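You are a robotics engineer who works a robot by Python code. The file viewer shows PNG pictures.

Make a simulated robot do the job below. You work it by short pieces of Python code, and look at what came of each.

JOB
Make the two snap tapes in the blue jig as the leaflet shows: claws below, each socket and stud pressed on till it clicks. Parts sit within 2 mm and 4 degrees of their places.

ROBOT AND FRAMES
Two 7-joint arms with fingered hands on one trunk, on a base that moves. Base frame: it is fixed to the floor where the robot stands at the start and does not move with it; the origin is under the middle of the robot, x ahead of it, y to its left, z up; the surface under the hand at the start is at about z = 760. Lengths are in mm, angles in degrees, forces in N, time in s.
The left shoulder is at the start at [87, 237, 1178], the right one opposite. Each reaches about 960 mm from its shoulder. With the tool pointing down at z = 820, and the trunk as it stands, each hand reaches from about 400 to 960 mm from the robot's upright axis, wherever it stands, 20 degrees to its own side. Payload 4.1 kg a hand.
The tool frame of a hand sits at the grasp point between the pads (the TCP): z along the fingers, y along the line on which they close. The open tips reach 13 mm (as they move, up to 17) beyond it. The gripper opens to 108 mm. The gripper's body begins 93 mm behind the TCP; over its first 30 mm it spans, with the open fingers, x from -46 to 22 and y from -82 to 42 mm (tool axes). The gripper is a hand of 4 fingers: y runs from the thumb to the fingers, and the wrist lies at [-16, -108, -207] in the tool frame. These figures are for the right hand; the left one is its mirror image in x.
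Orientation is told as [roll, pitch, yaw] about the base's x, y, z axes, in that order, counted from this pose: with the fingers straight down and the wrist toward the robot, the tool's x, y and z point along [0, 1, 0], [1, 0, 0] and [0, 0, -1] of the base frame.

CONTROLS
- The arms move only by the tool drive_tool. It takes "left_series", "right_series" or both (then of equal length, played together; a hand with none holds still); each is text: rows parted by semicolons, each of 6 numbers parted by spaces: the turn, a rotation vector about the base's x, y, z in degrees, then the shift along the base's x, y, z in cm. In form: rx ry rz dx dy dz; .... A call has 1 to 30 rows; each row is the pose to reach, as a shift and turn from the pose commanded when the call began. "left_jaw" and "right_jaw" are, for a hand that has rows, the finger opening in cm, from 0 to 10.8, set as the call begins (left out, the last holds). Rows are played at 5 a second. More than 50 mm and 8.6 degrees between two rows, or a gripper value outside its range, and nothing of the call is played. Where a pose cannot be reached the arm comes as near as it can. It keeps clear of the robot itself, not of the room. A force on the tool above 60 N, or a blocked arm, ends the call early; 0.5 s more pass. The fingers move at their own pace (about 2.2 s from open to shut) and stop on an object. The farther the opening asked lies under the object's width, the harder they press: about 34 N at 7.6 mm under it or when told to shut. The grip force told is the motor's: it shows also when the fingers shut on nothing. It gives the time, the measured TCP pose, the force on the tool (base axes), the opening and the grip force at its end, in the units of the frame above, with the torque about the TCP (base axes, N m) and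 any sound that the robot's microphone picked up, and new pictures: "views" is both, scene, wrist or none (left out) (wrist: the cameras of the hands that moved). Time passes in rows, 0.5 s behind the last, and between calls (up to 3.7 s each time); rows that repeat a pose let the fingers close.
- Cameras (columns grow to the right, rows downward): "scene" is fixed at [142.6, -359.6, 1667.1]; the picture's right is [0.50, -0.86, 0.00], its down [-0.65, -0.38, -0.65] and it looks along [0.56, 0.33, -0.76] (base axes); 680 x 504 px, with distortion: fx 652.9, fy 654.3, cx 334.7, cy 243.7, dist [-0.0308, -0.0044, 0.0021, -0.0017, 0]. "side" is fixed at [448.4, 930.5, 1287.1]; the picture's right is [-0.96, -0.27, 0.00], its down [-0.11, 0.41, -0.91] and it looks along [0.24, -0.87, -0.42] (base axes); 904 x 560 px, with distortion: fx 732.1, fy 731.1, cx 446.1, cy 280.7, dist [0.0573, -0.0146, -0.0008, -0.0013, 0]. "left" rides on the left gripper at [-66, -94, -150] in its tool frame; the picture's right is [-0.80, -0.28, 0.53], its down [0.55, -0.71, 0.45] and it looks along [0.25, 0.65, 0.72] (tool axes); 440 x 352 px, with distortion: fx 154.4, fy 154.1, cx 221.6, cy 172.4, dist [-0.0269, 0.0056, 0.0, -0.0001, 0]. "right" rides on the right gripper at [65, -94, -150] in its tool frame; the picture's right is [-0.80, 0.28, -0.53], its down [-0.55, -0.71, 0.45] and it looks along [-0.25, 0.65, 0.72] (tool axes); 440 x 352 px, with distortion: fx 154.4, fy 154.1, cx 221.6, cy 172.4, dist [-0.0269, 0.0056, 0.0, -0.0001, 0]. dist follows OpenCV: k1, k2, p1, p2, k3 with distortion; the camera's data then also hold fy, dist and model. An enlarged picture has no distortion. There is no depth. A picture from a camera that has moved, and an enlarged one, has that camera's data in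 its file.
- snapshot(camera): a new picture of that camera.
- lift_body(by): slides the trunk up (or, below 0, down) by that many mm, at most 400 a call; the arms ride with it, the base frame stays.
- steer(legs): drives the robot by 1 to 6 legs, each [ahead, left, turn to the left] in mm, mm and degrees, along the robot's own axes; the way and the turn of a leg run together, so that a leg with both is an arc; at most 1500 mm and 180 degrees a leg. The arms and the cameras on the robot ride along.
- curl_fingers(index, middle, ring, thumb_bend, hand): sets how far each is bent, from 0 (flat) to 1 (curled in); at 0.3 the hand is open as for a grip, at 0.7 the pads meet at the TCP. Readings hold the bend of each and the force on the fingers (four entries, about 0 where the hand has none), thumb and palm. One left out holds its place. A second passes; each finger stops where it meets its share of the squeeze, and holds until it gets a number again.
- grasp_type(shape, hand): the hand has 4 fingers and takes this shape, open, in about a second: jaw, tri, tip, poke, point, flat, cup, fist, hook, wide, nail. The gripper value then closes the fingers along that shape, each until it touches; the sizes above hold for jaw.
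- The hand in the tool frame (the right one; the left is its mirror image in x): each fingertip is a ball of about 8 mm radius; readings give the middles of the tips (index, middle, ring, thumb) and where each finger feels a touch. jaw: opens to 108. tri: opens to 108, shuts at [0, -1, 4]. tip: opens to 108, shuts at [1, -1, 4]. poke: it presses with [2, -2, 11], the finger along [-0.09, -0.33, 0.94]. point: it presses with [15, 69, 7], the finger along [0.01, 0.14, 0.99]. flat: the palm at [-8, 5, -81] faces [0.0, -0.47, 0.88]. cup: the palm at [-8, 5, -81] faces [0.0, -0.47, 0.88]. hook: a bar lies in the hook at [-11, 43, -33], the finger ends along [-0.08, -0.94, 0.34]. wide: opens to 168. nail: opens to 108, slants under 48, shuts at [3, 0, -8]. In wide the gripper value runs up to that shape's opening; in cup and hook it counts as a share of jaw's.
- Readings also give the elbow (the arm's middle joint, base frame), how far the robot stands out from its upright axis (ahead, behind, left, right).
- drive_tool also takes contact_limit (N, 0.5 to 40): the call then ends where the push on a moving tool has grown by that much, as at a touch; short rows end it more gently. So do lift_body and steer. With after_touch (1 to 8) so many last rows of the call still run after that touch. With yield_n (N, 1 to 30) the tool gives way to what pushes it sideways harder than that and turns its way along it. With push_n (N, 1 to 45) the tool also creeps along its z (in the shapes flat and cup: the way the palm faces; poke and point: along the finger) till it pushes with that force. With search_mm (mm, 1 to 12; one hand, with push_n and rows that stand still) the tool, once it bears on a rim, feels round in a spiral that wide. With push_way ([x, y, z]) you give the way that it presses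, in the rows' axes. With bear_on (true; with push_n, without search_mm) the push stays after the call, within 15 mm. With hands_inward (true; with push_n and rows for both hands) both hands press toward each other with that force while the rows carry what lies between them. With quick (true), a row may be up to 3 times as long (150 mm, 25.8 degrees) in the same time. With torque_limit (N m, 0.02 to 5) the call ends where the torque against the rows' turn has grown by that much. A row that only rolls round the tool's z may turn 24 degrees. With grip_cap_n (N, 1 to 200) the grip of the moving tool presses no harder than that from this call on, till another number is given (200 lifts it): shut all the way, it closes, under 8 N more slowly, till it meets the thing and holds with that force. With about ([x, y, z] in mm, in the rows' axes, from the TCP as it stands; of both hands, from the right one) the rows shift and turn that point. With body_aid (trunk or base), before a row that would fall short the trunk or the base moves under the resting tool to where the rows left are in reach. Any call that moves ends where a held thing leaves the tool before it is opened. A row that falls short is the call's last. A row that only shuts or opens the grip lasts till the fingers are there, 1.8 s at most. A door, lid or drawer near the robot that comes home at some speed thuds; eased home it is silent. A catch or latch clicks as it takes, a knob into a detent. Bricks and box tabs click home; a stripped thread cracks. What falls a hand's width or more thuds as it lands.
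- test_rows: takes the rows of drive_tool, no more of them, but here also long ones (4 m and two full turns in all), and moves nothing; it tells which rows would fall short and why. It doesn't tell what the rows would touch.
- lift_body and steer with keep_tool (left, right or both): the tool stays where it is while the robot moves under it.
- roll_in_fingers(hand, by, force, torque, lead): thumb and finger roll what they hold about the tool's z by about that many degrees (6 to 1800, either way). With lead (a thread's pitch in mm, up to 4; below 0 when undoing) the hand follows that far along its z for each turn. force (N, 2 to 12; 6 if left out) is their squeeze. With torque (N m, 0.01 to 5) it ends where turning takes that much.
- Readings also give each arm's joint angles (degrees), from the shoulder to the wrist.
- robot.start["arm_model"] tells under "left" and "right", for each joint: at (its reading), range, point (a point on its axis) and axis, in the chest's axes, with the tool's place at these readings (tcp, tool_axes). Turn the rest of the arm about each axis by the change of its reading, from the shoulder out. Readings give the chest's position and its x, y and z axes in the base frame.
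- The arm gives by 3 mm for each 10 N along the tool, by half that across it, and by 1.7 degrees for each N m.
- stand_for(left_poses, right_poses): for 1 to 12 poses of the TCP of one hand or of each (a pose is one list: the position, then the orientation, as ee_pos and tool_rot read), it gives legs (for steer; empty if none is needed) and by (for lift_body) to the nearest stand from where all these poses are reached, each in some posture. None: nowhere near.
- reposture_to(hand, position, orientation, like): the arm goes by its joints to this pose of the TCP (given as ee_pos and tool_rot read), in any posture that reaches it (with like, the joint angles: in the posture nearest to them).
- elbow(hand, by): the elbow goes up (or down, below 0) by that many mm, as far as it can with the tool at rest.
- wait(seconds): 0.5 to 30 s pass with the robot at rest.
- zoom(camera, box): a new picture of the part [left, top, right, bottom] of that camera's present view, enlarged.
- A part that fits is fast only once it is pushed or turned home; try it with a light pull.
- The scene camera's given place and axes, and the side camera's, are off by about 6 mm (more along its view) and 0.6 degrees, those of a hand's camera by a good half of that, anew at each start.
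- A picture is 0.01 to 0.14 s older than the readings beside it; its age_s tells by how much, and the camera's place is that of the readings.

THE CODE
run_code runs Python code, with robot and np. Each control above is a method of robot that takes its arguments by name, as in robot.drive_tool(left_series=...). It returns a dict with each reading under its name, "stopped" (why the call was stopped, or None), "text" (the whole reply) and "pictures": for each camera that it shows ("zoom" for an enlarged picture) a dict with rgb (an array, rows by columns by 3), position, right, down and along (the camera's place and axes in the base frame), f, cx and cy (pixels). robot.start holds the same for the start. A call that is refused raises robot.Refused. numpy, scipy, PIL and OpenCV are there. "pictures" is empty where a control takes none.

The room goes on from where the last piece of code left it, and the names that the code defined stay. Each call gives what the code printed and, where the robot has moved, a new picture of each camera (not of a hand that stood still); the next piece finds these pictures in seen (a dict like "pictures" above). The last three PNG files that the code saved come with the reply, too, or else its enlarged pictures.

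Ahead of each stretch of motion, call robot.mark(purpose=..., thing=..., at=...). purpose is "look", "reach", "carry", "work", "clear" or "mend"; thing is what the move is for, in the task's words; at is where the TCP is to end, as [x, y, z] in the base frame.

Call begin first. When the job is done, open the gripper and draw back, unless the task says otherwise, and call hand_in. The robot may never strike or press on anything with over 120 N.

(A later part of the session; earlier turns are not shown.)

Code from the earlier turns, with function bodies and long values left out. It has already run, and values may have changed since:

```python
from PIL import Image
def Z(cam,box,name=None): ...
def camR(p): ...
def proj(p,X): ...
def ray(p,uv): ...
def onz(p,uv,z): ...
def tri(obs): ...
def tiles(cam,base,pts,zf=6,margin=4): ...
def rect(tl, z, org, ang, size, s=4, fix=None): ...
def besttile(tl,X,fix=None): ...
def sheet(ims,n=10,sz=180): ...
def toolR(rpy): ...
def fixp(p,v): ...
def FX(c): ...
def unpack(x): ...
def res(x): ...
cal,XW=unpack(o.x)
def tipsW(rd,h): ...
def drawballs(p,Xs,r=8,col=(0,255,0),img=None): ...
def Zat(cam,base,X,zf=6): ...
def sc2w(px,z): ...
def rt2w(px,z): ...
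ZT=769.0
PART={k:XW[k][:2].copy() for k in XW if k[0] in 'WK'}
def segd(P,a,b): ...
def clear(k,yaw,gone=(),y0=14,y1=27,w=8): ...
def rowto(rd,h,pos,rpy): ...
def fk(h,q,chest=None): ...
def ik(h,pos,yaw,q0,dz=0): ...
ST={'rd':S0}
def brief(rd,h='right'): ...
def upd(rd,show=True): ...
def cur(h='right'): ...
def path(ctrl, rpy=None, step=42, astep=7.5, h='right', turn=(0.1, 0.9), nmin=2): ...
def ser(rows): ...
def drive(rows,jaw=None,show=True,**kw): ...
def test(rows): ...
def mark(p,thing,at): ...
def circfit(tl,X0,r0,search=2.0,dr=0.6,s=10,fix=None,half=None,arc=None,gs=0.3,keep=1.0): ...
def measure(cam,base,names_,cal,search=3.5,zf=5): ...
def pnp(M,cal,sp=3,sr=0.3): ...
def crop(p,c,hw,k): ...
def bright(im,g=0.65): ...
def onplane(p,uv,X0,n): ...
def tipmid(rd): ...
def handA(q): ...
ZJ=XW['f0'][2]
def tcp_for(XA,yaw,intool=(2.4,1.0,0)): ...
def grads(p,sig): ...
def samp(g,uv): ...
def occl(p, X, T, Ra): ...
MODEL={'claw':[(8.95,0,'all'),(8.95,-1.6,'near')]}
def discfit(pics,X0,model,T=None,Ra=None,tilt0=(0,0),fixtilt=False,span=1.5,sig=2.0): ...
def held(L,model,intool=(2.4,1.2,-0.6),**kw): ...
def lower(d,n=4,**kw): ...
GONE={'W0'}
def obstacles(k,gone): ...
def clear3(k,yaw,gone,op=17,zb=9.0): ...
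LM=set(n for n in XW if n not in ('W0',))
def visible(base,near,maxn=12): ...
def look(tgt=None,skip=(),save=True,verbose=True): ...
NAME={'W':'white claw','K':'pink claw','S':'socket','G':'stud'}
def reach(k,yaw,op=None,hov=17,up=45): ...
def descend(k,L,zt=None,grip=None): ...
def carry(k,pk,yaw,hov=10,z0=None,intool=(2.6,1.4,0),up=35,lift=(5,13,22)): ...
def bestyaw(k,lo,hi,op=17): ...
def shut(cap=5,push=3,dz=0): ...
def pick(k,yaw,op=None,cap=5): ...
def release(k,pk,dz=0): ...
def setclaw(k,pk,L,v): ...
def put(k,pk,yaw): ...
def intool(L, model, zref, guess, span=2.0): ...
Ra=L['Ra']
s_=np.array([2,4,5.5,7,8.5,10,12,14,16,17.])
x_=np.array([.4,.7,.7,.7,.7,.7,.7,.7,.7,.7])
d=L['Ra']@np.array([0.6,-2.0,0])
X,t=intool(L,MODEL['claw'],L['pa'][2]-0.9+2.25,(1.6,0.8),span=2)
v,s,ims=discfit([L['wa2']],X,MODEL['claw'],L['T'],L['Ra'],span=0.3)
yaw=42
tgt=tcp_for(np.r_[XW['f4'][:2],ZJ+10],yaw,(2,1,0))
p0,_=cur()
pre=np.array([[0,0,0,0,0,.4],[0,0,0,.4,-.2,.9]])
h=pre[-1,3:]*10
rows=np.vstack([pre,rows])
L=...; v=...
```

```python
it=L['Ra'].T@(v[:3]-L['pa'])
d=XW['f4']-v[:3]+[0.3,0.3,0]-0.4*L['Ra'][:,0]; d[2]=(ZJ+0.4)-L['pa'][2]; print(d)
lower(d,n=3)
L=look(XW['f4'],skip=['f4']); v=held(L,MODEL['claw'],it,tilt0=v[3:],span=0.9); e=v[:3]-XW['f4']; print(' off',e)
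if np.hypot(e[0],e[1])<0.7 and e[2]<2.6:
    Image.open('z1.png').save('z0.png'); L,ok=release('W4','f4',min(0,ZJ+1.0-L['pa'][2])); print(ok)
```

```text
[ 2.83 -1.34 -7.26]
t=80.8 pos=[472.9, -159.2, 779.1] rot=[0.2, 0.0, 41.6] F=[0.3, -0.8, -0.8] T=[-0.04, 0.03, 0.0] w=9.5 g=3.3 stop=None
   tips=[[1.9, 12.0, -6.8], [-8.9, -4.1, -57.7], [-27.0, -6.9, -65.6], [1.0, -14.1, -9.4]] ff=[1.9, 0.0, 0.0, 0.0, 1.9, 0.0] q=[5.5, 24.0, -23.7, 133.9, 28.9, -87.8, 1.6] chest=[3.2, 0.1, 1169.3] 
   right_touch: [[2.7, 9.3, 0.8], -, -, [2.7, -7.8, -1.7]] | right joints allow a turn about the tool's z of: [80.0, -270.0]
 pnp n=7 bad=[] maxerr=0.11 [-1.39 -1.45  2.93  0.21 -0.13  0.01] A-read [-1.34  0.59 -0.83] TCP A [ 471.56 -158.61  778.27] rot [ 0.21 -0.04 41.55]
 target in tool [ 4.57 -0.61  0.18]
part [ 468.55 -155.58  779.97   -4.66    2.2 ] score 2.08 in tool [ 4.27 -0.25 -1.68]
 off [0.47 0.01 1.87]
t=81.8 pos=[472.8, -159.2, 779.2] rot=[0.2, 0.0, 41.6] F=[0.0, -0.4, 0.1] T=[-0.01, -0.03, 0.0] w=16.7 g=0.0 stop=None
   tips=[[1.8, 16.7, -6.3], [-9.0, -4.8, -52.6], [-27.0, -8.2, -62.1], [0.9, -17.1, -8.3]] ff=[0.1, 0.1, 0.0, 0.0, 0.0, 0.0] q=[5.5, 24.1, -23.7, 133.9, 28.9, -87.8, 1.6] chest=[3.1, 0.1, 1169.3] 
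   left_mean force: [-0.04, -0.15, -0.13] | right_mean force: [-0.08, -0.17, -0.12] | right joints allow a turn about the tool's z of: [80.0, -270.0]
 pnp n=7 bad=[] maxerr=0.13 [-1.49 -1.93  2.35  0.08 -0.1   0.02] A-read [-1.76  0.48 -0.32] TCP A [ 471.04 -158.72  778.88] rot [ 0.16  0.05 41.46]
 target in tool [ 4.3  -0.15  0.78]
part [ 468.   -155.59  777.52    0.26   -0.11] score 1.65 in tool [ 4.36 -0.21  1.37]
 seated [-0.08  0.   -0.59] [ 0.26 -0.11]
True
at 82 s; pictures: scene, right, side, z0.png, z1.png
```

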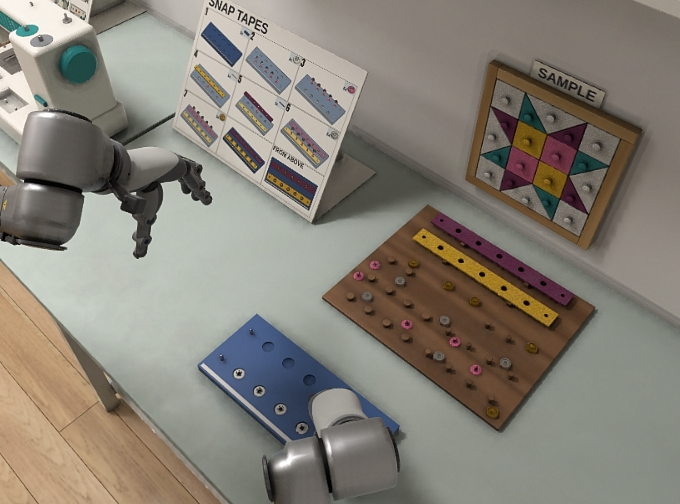

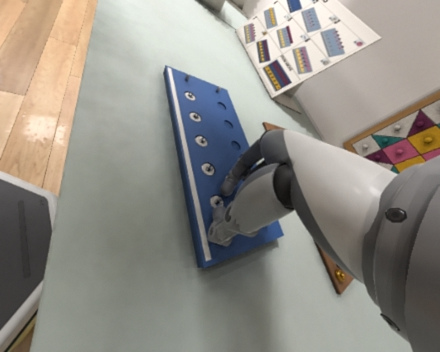

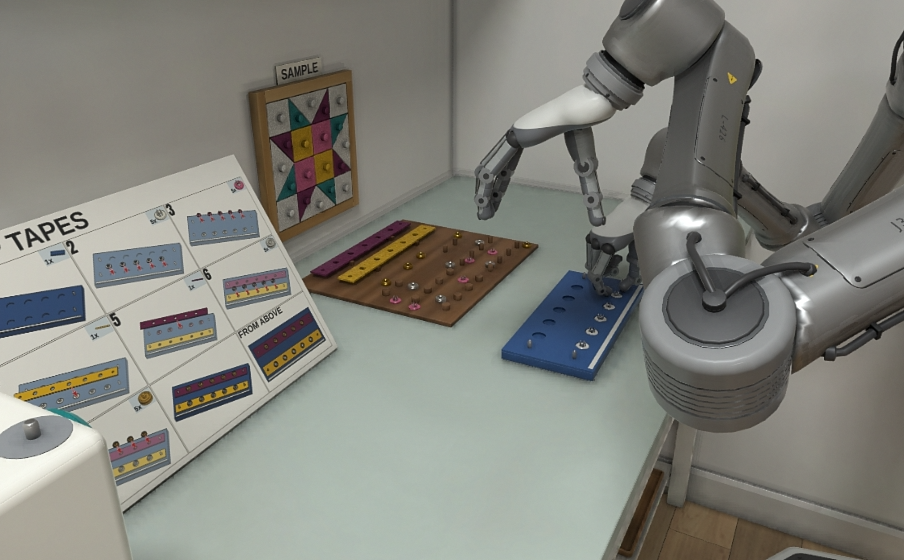

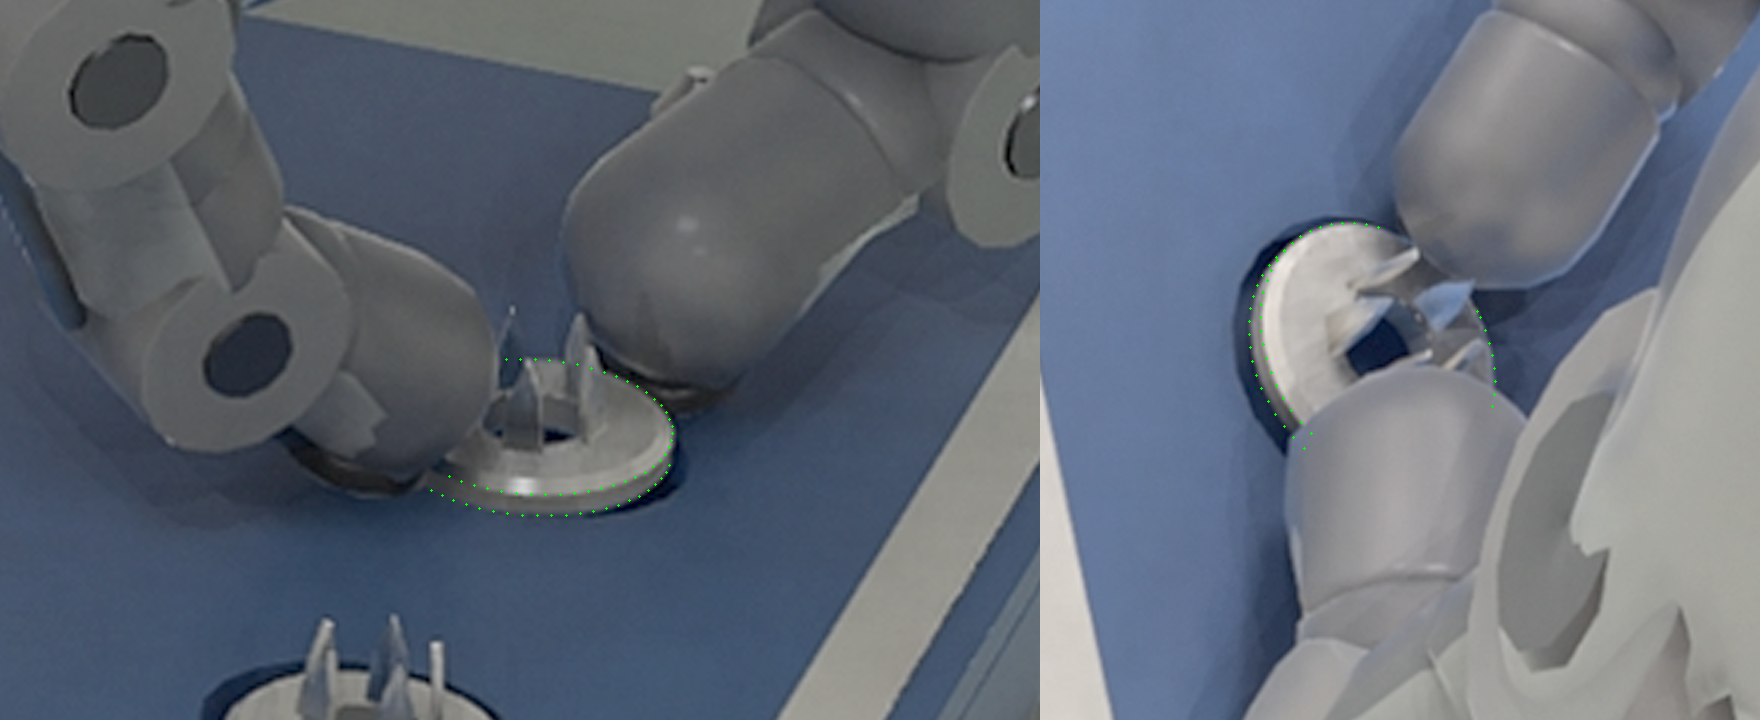

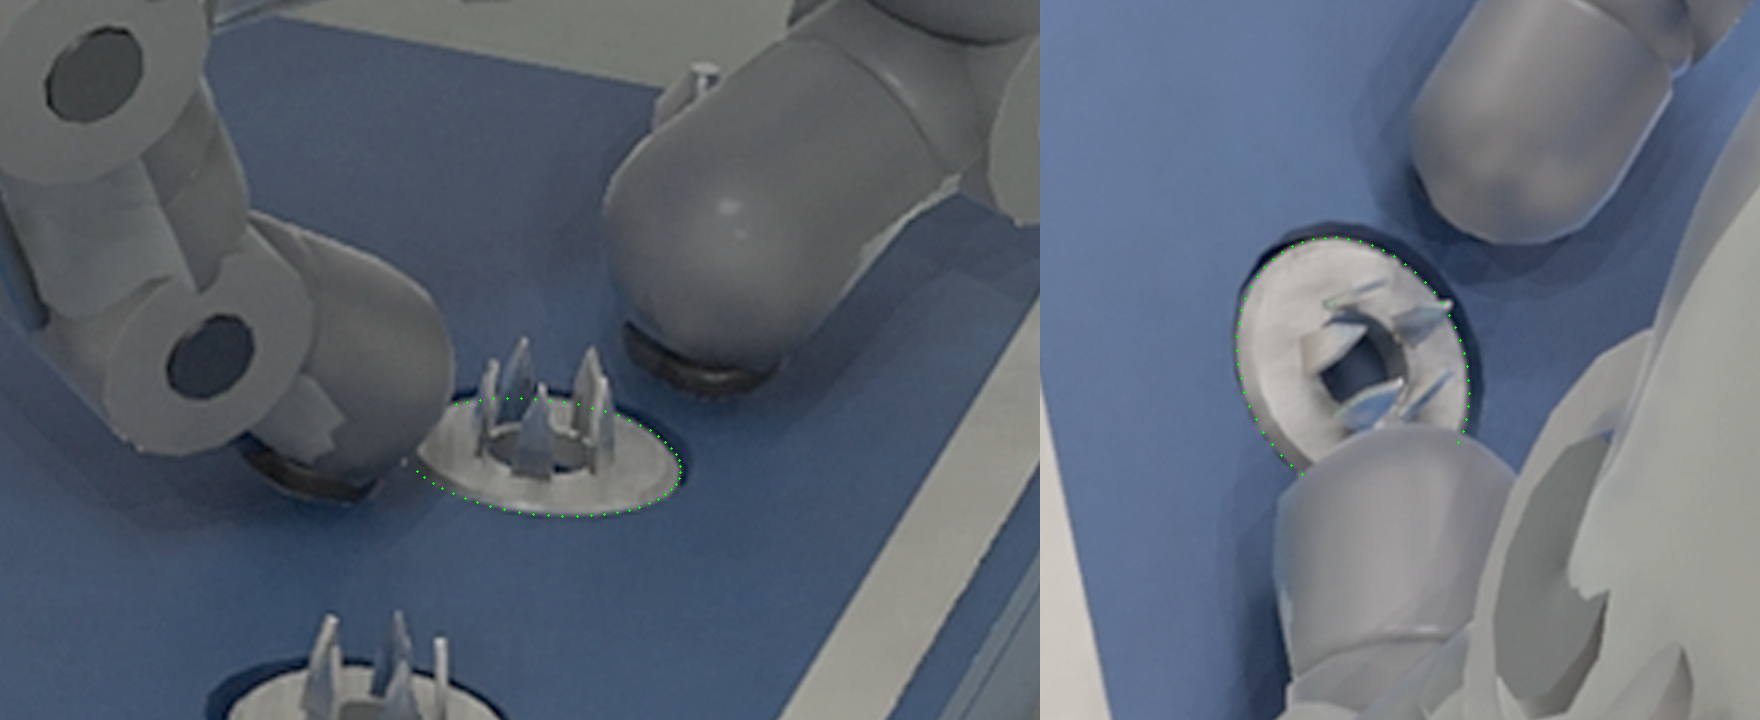

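```python
GRIP=np.array([1.0,0.7,0])
def pick(k,yaw,op=None,cap=5,model='claw',zref=None):
    zref=ZT+2.33 if zref is None else zref
    L=reach(k,yaw,op)
    if L is None or L['n']<3: return L,False
    X,t=intool(L,MODEL[model],zref,(L['Ra'].T@(np.r_[PART[k],zref]-L['pa']))[:2],span=1.0); print(' seen - known',X[:2]-PART[k])
    if np.linalg.norm(X[:2]-PART[k])>1.2: return L,False
    keep=PART[k].copy(); PART[k]=(keep+X[:2])/2; rd=descend(k,L,ZT-0.7); PART[k]=keep
    L=look(np.r_[PART[k],ZT],skip=[k]); X,t=intool(L,MODEL[model],zref,GRIP,span=1.2)
    if not(abs(t[0]-GRIP[0])<1.3 and abs(t[1]-GRIP[1])<1.8 and L['pa'][2]<770.8): return L,False
    d=L['Ra']@np.array([t[0]-GRIP[0] if abs(t[0]-GRIP[0])>0.35 else 0,0,0]); d[2]=min(0,769.5-L['pa'][2])
    rd=drive(np.tile(np.r_[0,0,0,d/10],(5,1)),jaw=0,grip_cap_n=cap,push_n=3); LM.discard(k)
    L=look(np.r_[PART[k],ZT]); X,t=intool(L,MODEL[model],zref,GRIP,span=1.2)
    v,s,ims=discfit([L['sa2'],L['wa2']],X,MODEL[model],L['T'],L['Ra'],span=0.4); Image.fromarray(np.hstack(ims)).save('z1.png'); print(' both cams',L['Ra'].T@(v[:3]-L['pa']),v[2:],round(s,2))
    ff=rd['right_finger forces']; return L,(ff[0]>2 and ff[4]>2 and rd['right_gripper_width']>6 and -0.5<t[0]<2.3)
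L,ok=pick('K4',74); print(ok)
```

```text
test: every row is in reach
t=84.4 pos=[702.1, -297.2, 785.4] rot=[0.2, -0.2, 74.2] F=[-0.1, -0.5, -0.6] T=[-0.01, 0.03, -0.02] w=17.3 g=0.0 stop=None
   tips=[[1.8, 16.7, -6.3], [-10.0, -3.9, -51.2], [-26.6, -8.2, -59.4], [0.9, -17.1, -8.3]] ff=[0.1, 0.1, 0.1, 0.0, 0.0, 0.1] q=[39.6, 34.8, -14.6, 75.1, 73.2, -86.0, -55.4] chest=[4.1, -0.8, 1168.8] 
   right joints allow a turn about the tool's z of: [220.0, -50.0]
 pnp n=12 bad=[] maxerr=0.38 [-1.26 -2.94  2.43  0.14 -0.23  0.2 ] A-read [-3.68  1.4   0.29] TCP A [ 698.42 -295.8   785.69] rot [ 0.2   0.02 74.12]
 target in tool [ 0.81  1.4  16.69]
 part [ 697.93 -294.24  771.33] free fit z 771.65 in tool [ 0.85  1.36 14.36] score 0.86
 seen - known [-0.04 -0.02]
 descend [  0.3    0.62 -17.39]
t=85.7 pos=[701.7, -297.4, 768.7] rot=[0.0, -0.2, 74.1] F=[0.6, 1.6, 3.6] T=[0.04, 0.02, 0.01] w=17.9 g=0.0 stop=None
   tips=[[2.6, 15.5, -8.6], [-10.0, -3.9, -51.2], [-26.6, -8.2, -59.4], [0.9, -17.1, -8.3]] ff=[3.8, 0.0, 0.0, 0.0, 0.1, 0.0] q=[39.2, 34.0, -15.2, 73.3, 72.7, -84.5, -57.1] chest=[4.8, -0.1, 1169.6] 
   right_touch: [[5.4, 12.7, 0.9], -, -, -] | right joints allow a turn about the tool's z of: [210.0, -50.0]
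 pnp n=12 bad=[] maxerr=0.14 [-1.36 -2.59  1.7  -0.03 -0.25  0.03] A-read [-2.95  2.24  0.63] TCP A [ 698.75 -295.16  769.33] rot [-0.05  0.05 74.05]
 target in tool [1.02 0.69 0.33]
 part [ 698.07 -294.2   771.33] free fit z 772.03 in tool [ 0.92  0.73 -2.  ] score 0.97
t=87.2 pos=[701.5, -296.5, 769.7] rot=[0.1, -0.3, 74.1] F=[1.0, 1.8, 3.7] T=[0.03, -0.02, -0.02] w=9.4 g=4.5 stop=None
   tips=[[2.1, 13.5, -7.5], [-8.6, -3.4, -58.5], [-27.2, -7.3, -66.0], [2.3, -12.6, -9.0]] ff=[6.5, 0.0, 0.1, 0.0, 4.4, 0.0] q=[39.2, 34.1, -15.0, 73.5, 72.9, -84.6, -57.0] chest=[5.1, -0.3, 1169.4] 
   left_mean force: [-0.11, -0.25, -0.01] | right_mean force: [0.65, 1.9, 4.07] | right_touch: [[1.5, 10.7, -0.8], -, -, [-0.9, -6.9, -0.2]] | right joints allow a turn about the tool's z of: [210.0, -50.0]
 pnp n=12 bad=[] maxerr=0.16 [-1.6  -2.78  2.2  -0.04 -0.21  0.08] A-read [-3.29  1.    0.26] TCP A [ 698.21 -295.5   769.96] rot [-0.01 -0.11 74.05]
 target in tool [0.59 1.17 0.96]
 part [ 697.69 -293.58  771.33] free fit z 772.45 in tool [ 1.02  1.71 -1.37] score 0.61
 both cams [ 1.17  1.6  -1.62] [771.58  -0.83  -1.28] 1.14
True
at 87 s; pictures: scene, right, side, z2.png, z1.png
```

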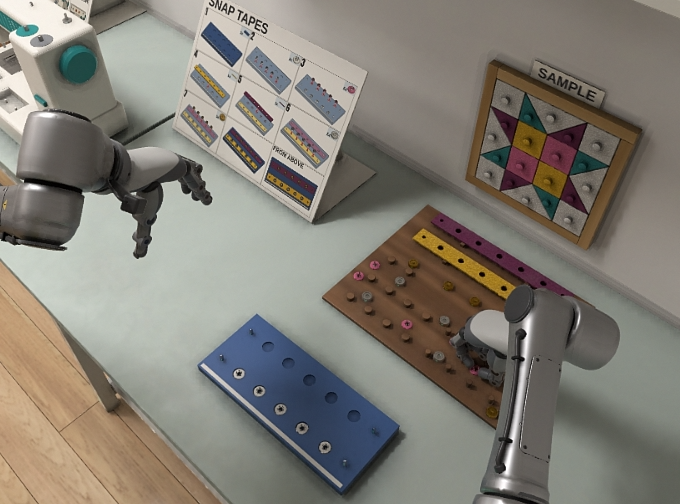

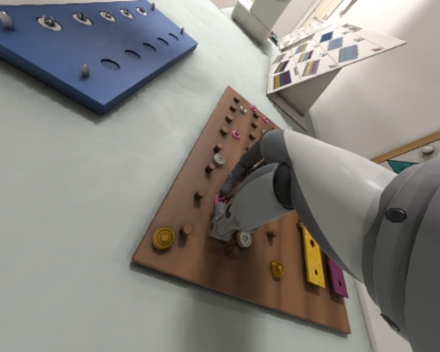

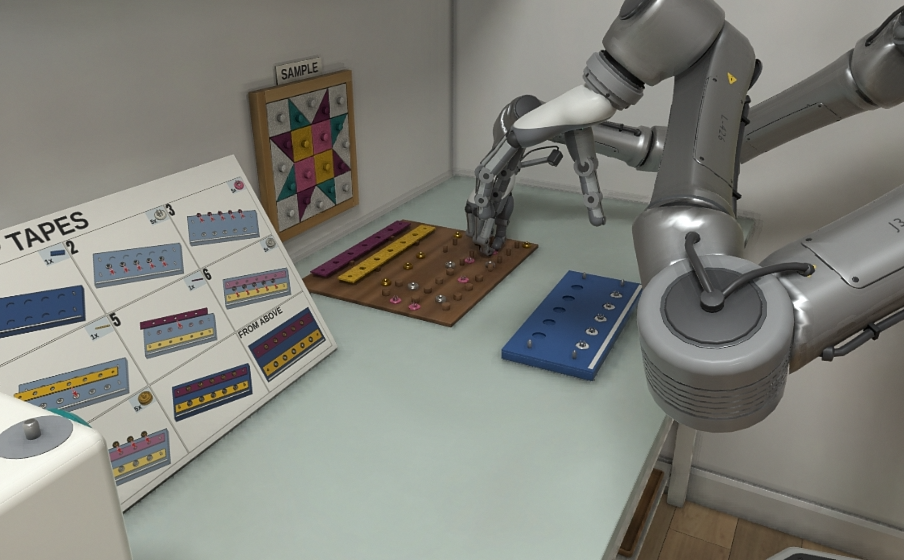

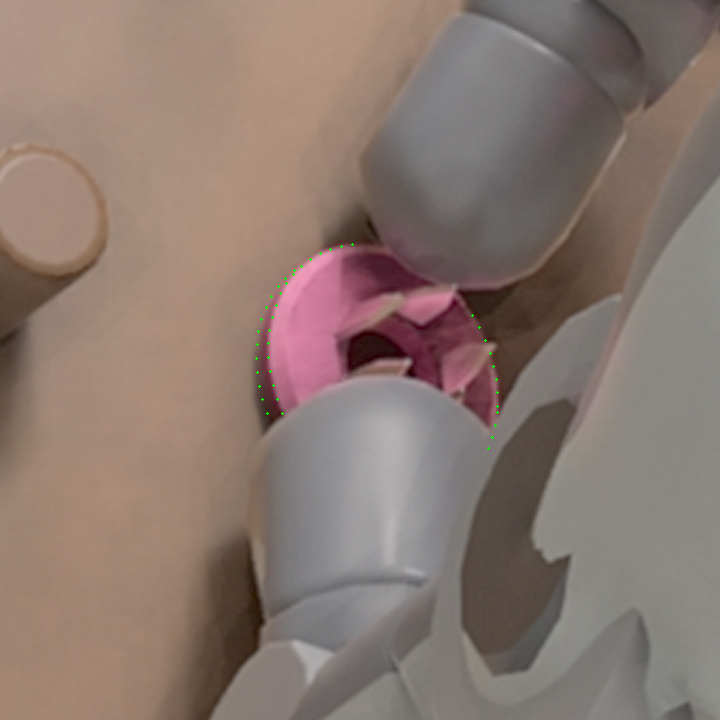

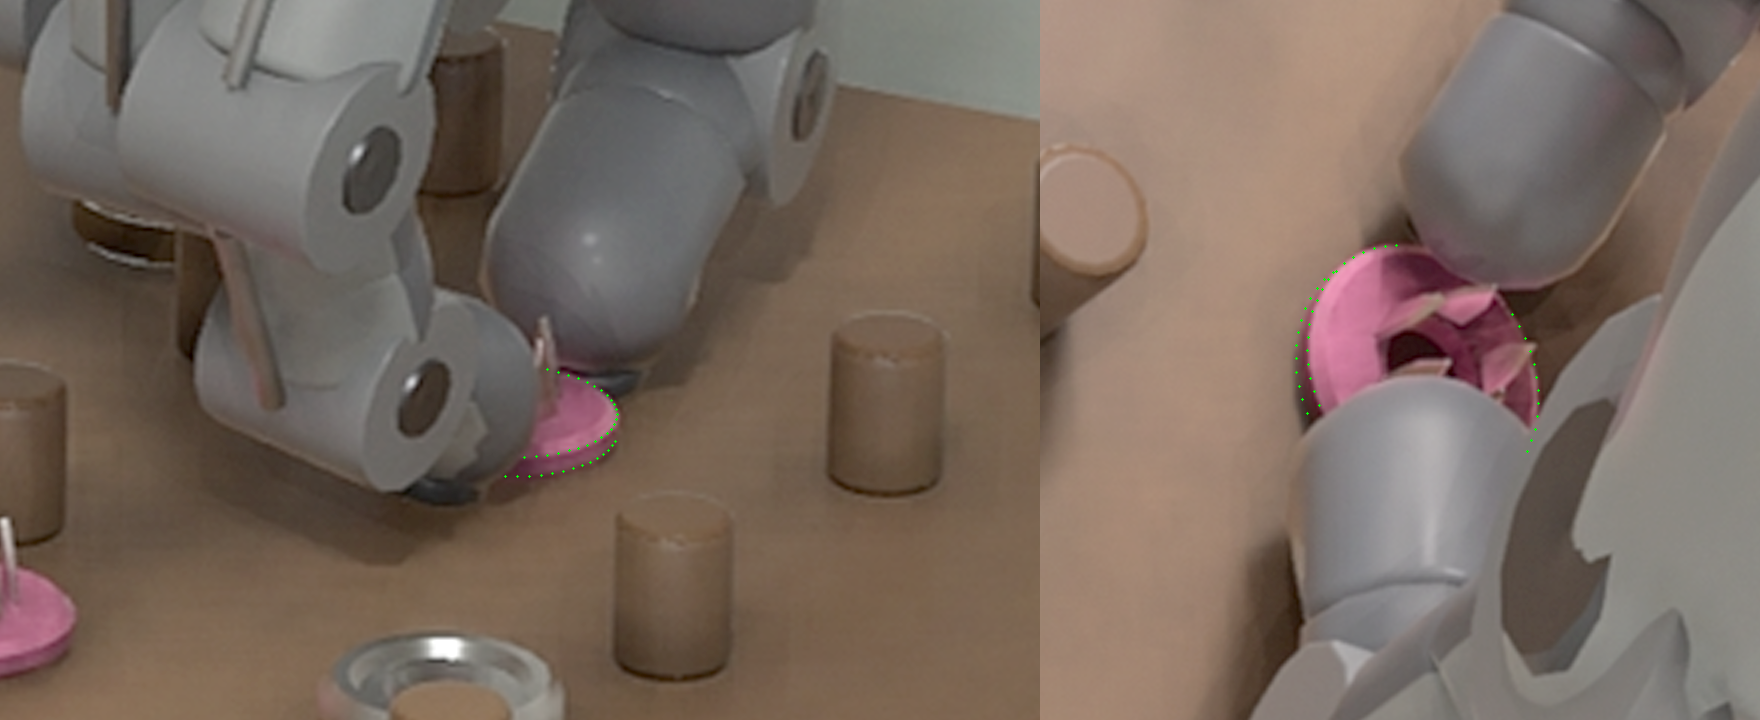

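```python
mark('carry','pink claw',tcp_for(np.r_[XW['b4'][:2],ZJ+1],40,(1.5,1.5,0)))
drive([[0,0,0,0,0,.4],[0,0,0,0,0,1.1],[0,0,0,0,0,1.8]])
L=look(); v=held(L,MODEL['claw'],(1.5,1.6,-.5)); print('tilt in tool',L['Ra'].T@np.r_[v[3:],0])
```

```text
t=88.3 pos=[701.6, -297.6, 785.6] rot=[0.0, -0.3, 74.1] F=[-0.2, -0.9, -0.5] T=[0.0, 0.01, 0.02] w=9.7 g=3.0 stop=None
   tips=[[2.9, 14.4, -7.3], [-9.7, -2.6, -61.2], [-27.1, -5.9, -69.0], [2.0, -12.5, -9.1]] ff=[4.2, 0.0, 0.0, 0.0, 3.9, 0.1] q=[39.7, 34.8, -14.6, 75.2, 73.3, -86.0, -55.4] chest=[5.3, -0.6, 1169.4] 
   right_touch: [[0.4, 10.2, -0.9], -, -, [-0.1, -7.2, -0.7]] | right joints allow a turn about the tool's z of: [220.0, -50.0]
 pnp n=11 bad=['K0'] maxerr=0.15 [-2.02 -3.52  1.28  0.02 -0.06  0.08] A-read [-2.94  1.5   1.32] TCP A [ 698.66 -296.1   786.92] rot [-0.08 -0.06 74.04]
part [ 697.89 -294.13  788.14   -3.45   -0.1 ] score 1.02 in tool [ 1.28  1.69 -1.23]
tilt in tool [ 3.29 -1.05 -0.01]
at 88 s; pictures: scene, right, side, z1.png
```

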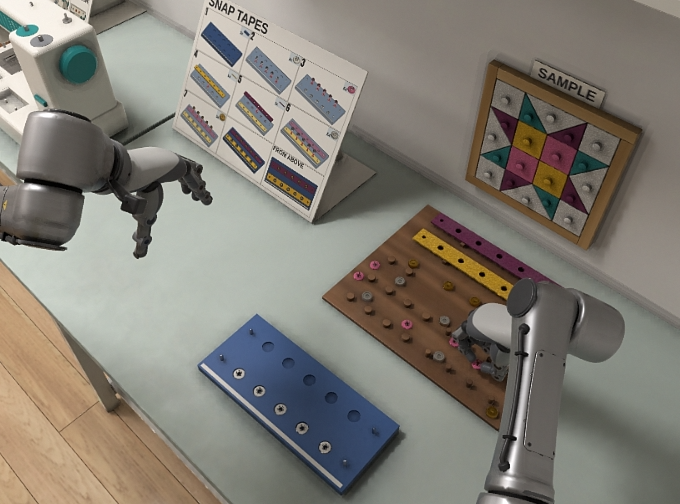

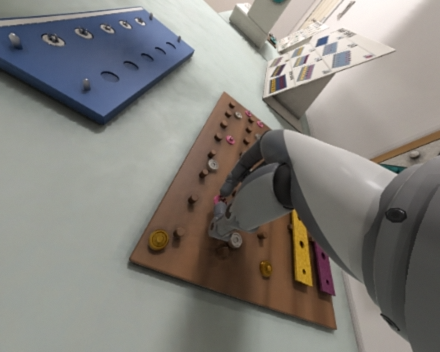

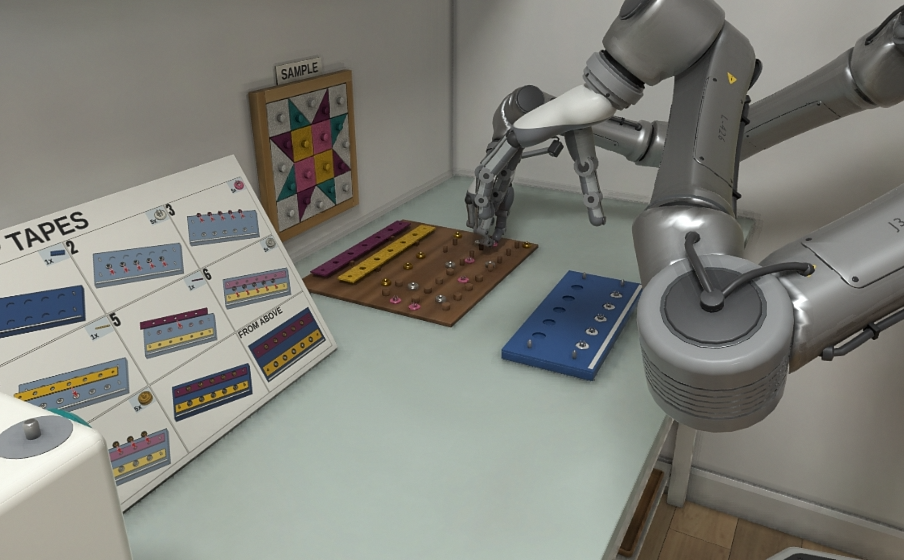

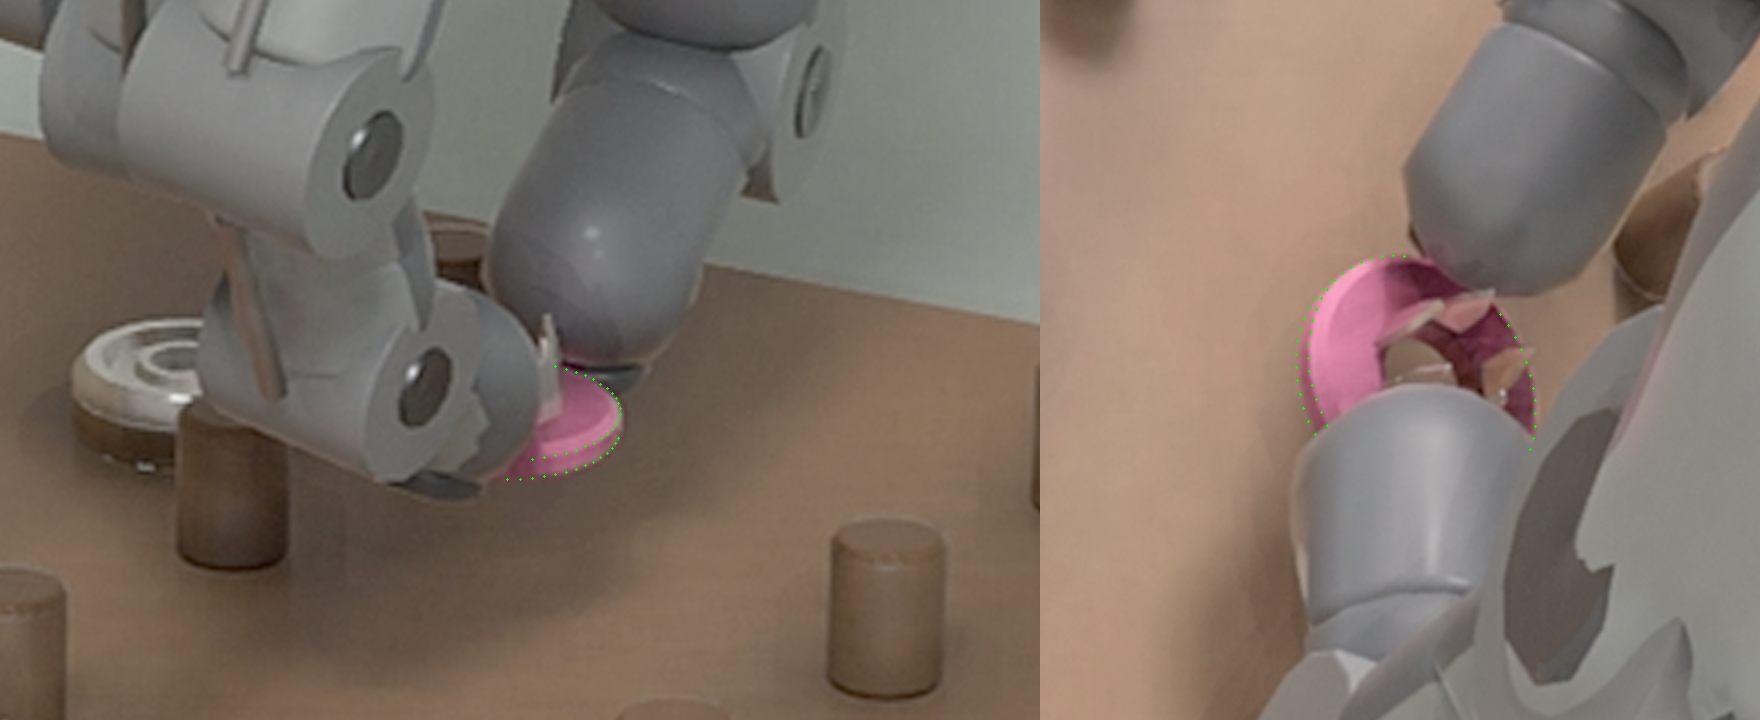

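```python
def carry(k,pk,yaw,hov=9,z0=None,intool=(1.3,1.6,0),lift=(4,11,18),top=803,step=34):
    z0=ZJ if z0 is None else z0
    tgt=tcp_for(np.r_[XW[pk][:2],z0+hov],yaw,intool); p0,_=cur()
    mark('carry',NAME[k[0]],tgt-[0,0,hov-1])
    hz=lift[-1] if len(lift) else 0; h=np.array([0,0,hz]); u=(tgt-p0)[:2]; u/=np.linalg.norm(u)
    rows=path([np.r_[p0[:2]+6*u,top]-h,np.r_[tgt[:2]-6*u,max(top,tgt[2]+14)+3]-h,tgt-h],[0,0,yaw],step=step,turn=(0.08,0.85)); rows[:,5]+=hz/10
    if hz: rows=np.vstack([[[0,0,0,0,0,z/10] for z in lift],rows])
    if not test(rows): return None
    drive(rows); GONE.add(k); LM.discard(k)
    return look(XW[pk],skip=[pk])
def setclaw(k,pk,L,v):
    it=L['Ra'].T@(v[:3]-L['pa'])
    d=XW[pk]-v[:3]+[0.2,0.35,0]; d[2]=(ZJ+0.4)-L['pa'][2]; print(' lower',d)
    lower(d,n=4,contact_limit=5)
    L=look(XW[pk],skip=[pk]); v=held(L,MODEL['claw'],it,tilt0=v[3:],span=0.7); e=v[:3]-XW[pk]; print(' off',e)
    if np.hypot(e[0],e[1])<0.7 and e[2]<2.9: return release(k,pk,min(0,ZJ+1.0-L['pa'][2]))
    return L,False
def put(k,pk,yaw,**kw):
    L=carry(k,pk,yaw,**kw)
    if L is None or ST['rd']['stopped']: return L,None,False
    v=held(L,MODEL['claw'],(1.4,1.6,-1.)); print(v[:3]-XW[pk]); Image.open('z1.png').save('z0.png')
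    if L['n']<3 or np.hypot(*v[3:])>13: return L,v,False
    L,ok=setclaw(k,pk,L,v); return L,v,ok
L,v,ok=put('K4','b4',38,lift=()); print(ok)
```

```text
test: every row is in reach
t=90.6 pos=[532.1, -170.7, 788.3] rot=[-0.3, 0.3, 38.0] F=[-0.3, 0.1, -0.5] T=[-0.03, 0.02, 0.03] w=8.8 g=3.4 stop=None
   tips=[[2.1, 14.1, -6.2], [-9.7, -2.6, -61.2], [-27.1, -5.9, -69.0], [2.0, -12.5, -9.1]] ff=[3.8, 0.1, 0.1, 0.1, 3.5, 0.0] q=[12.7, 24.6, -22.1, 126.3, 30.5, -87.1, 4.0] chest=[4.3, -0.1, 1169.6] 
   right_touch: [[1.1, 10.6, 1.4], -, -, [-0.3, -7.3, -0.9]] | right joints allow a turn about the tool's z of: [90.0, -230.0]
 pnp n=9 bad=[] maxerr=0.06 [-1.55 -0.64  0.7   0.1  -0.15  0.16] A-read [-2.43  1.81  0.36] TCP A [ 529.67 -168.89  788.66] rot [-0.13  0.49 37.78]
 target in tool [ 0.09  1.4  10.54]
part [ 530.65 -166.47  789.06   -7.1     2.39] score 1.49 in tool [ 1.32  2.25 -0.42]
[-0.02  1.57 10.95]
 lower [  0.22  -1.22 -10.15]
t=91.9 pos=[532.1, -170.9, 779.5] rot=[-0.3, 0.3, 38.1] F=[1.2, -0.2, 2.6] T=[0.04, -0.01, 0.01] w=10.5 g=4.1 stop=None
   tips=[[3.2, 14.1, -8.5], [-8.4, -3.4, -57.3], [-27.0, -6.7, -66.3], [0.5, -13.4, -8.8]] ff=[5.9, 0.0, 0.1, 0.0, 3.2, 0.0] q=[12.0, 24.6, -22.3, 125.4, 30.2, -85.6, 3.2] chest=[3.8, -0.9, 1169.2] 
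   right_touch: [[3.5, 10.1, -0.2], -, -, [1.0, -7.2, -1.6]] | right joints allow a turn about the tool's z of: [90.0, -230.0]
 pnp n=9 bad=[] maxerr=0.06 [-1.44 -1.16  0.75  0.09 -0.15  0.1 ] A-read [-2.97  1.07 -0.65] TCP A [ 529.13 -169.83  778.85] rot [-0.1   0.44 37.93]
 target in tool [0.47 2.32 0.72]
part [ 529.31 -167.96  780.07   -2.3     1.13] score 1.53 in tool [ 1.36  1.29 -1.23]
 off [-1.36  0.08  1.96]
False
at 92 s; pictures: scene, right, side, z0.png, z1.png
```

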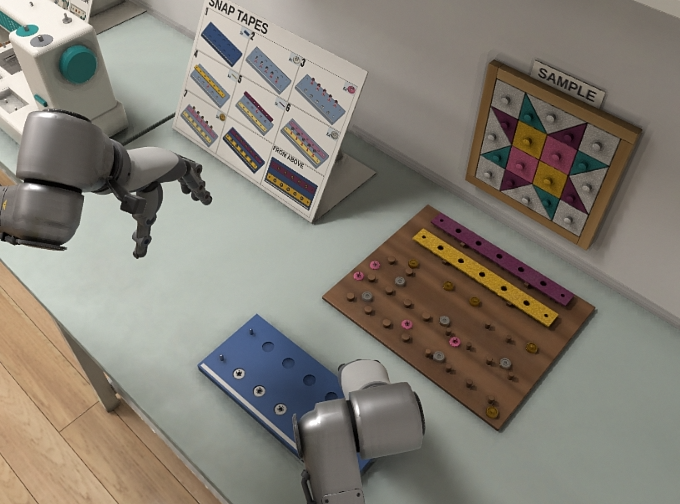

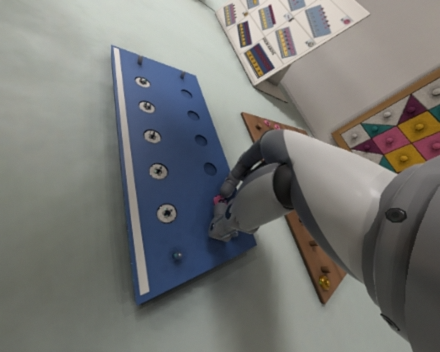

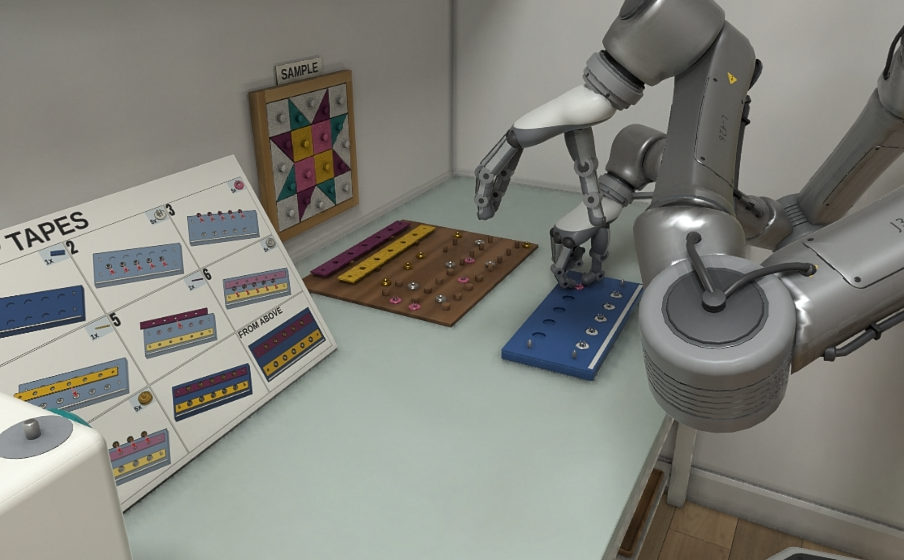

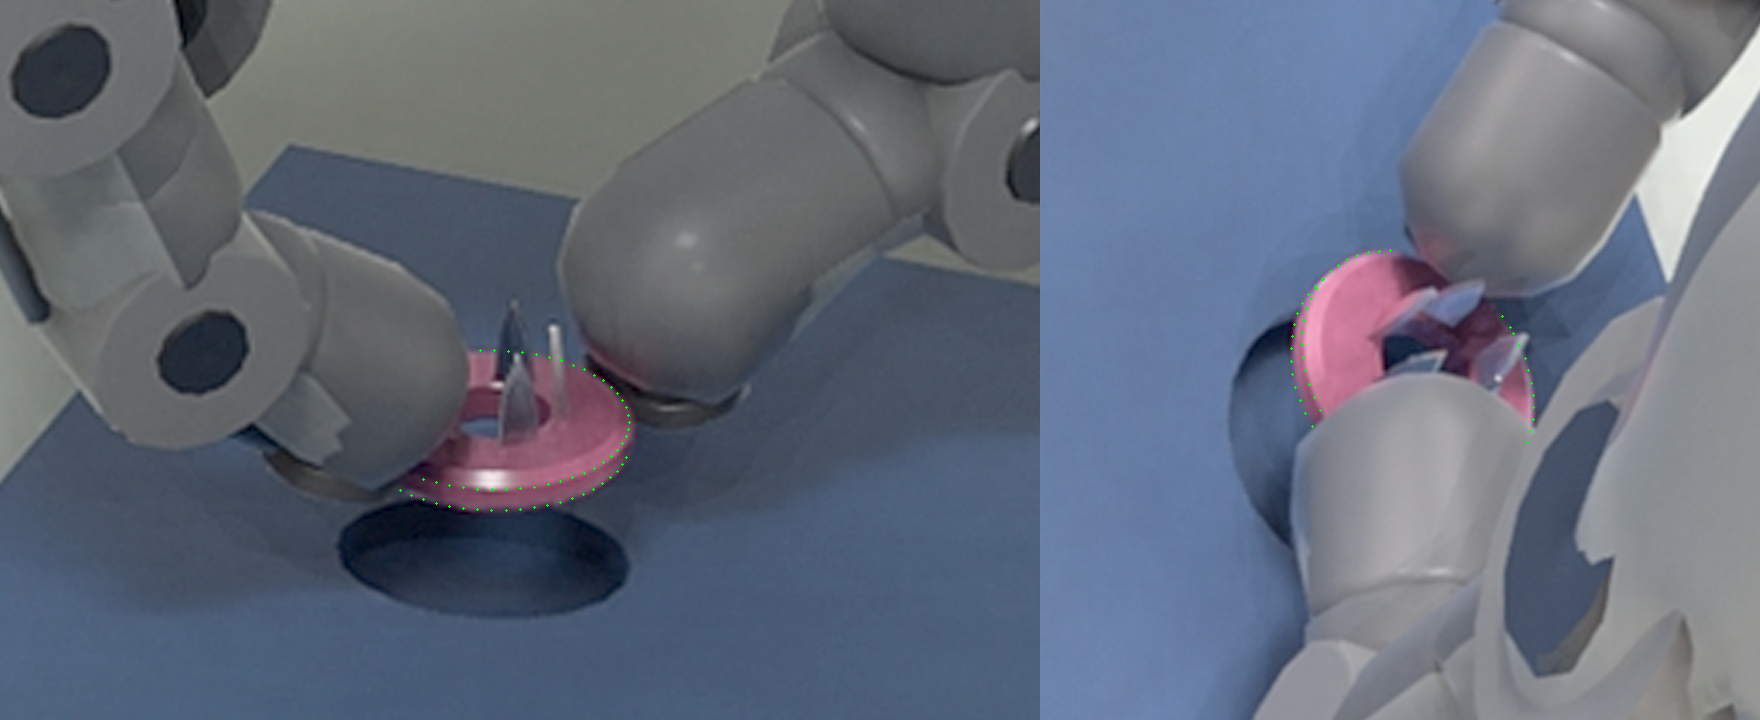

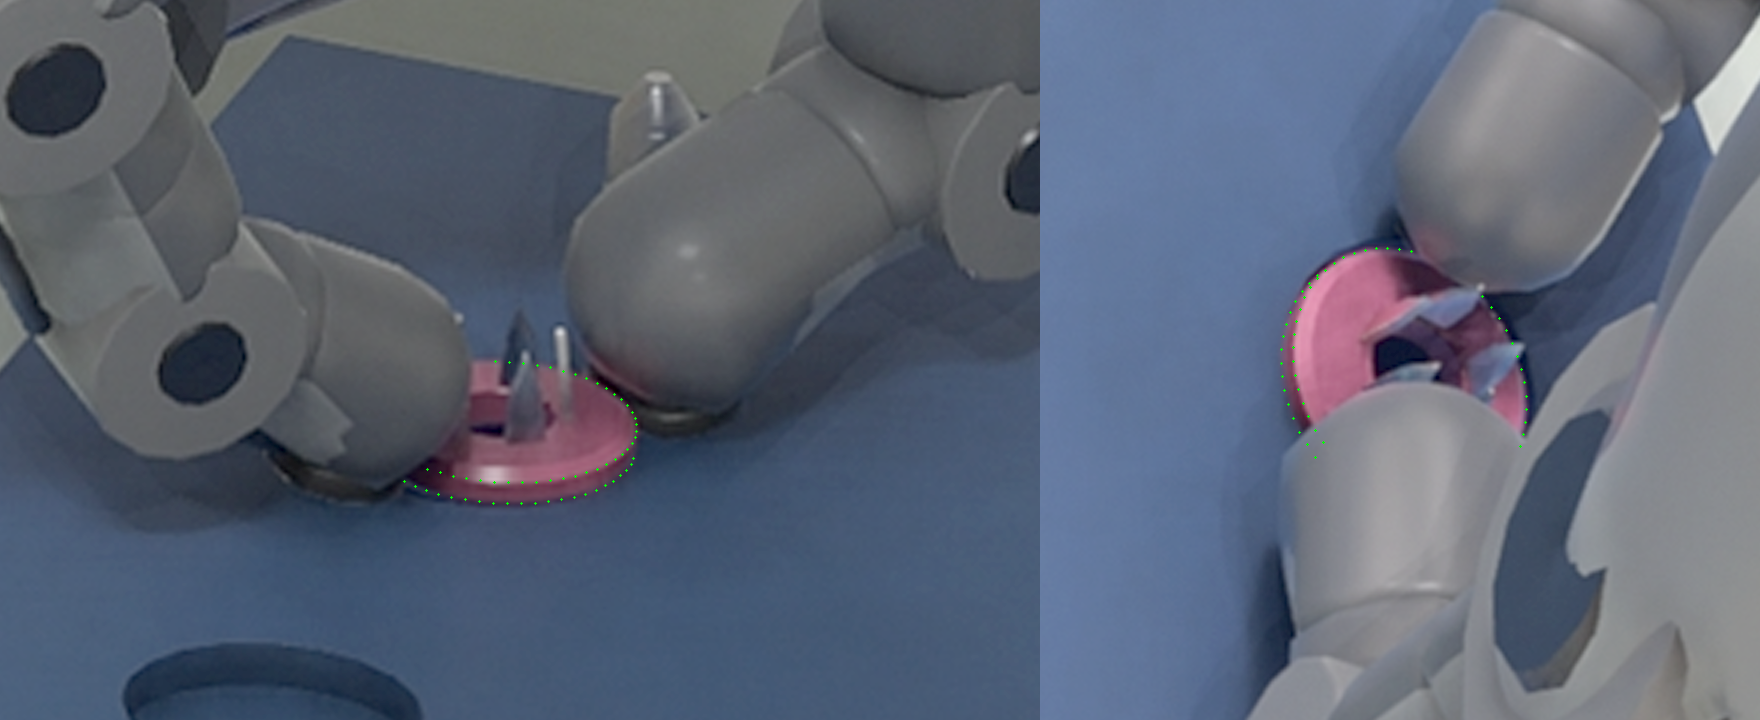

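```python
def nudge(k,pk,L,v):
    it=L['Ra'].T@(v[:3]-L['pa']); d=(XW[pk]-v[:3]+[0.1,0.2,0])*1.1
    drive([[0,0,0,d[0]/10,d[1]/10,0.04],[0,0,0,d[0]/10,d[1]/10,-0.01]],contact_limit=5)
    L=look(XW[pk],skip=[pk]); v=held(L,MODEL['claw'],it,tilt0=v[3:],span=0.7); e=v[:3]-XW[pk]; print(' off',e)
    if np.hypot(e[0],e[1])<0.7 and e[2]<2.9:
        L,ok=release(k,pk,min(0,ZJ+1.0-L['pa'][2])); return L,v,ok
    return L,v,False
v=held(L,MODEL['claw'],(1.36,1.3,-1.2),span=0.5)
L,v,ok=nudge('K4','b4',L,v); print(ok)
```

```text
part [ 529.31 -167.96  780.07   -2.31    1.13] score 1.53 in tool [ 1.36  1.29 -1.23]
t=92.8 pos=[533.9, -170.7, 779.2] rot=[-0.3, 0.3, 38.1] F=[-0.3, -0.7, 1.8] T=[0.02, 0.0, 0.03] w=8.9 g=5.1 stop=None
   tips=[[3.1, 13.4, -7.0], [-9.4, -3.7, -62.0], [-27.2, -5.2, -68.6], [0.6, -13.1, -8.7]] ff=[8.5, 0.0, 0.0, 0.1, 5.1, 0.1] q=[12.3, 24.6, -22.3, 125.0, 30.4, -85.5, 3.2] chest=[3.5, -0.9, 1169.2] 
   right_touch: [[2.9, 9.8, -0.4], -, -, [0.8, -8.0, -0.3]] | right joints allow a turn about the tool's z of: [90.0, -230.0]
 pnp n=9 bad=[] maxerr=0.06 [-1.93 -1.15  0.43  0.05 -0.22  0.05] A-read [-2.23  0.68 -0.39] TCP A [ 531.67 -170.02  778.81] rot [-0.09  0.44 37.9 ]
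 target in tool [2.18 0.44 0.7 ]
part [ 531.54 -168.32  779.82   -1.2     1.69] score 1.7 in tool [ 1.42  0.94 -1.02]
 off [ 0.87 -0.28  1.72]
False
at 93 s; pictures: scene, side, z1.png
```

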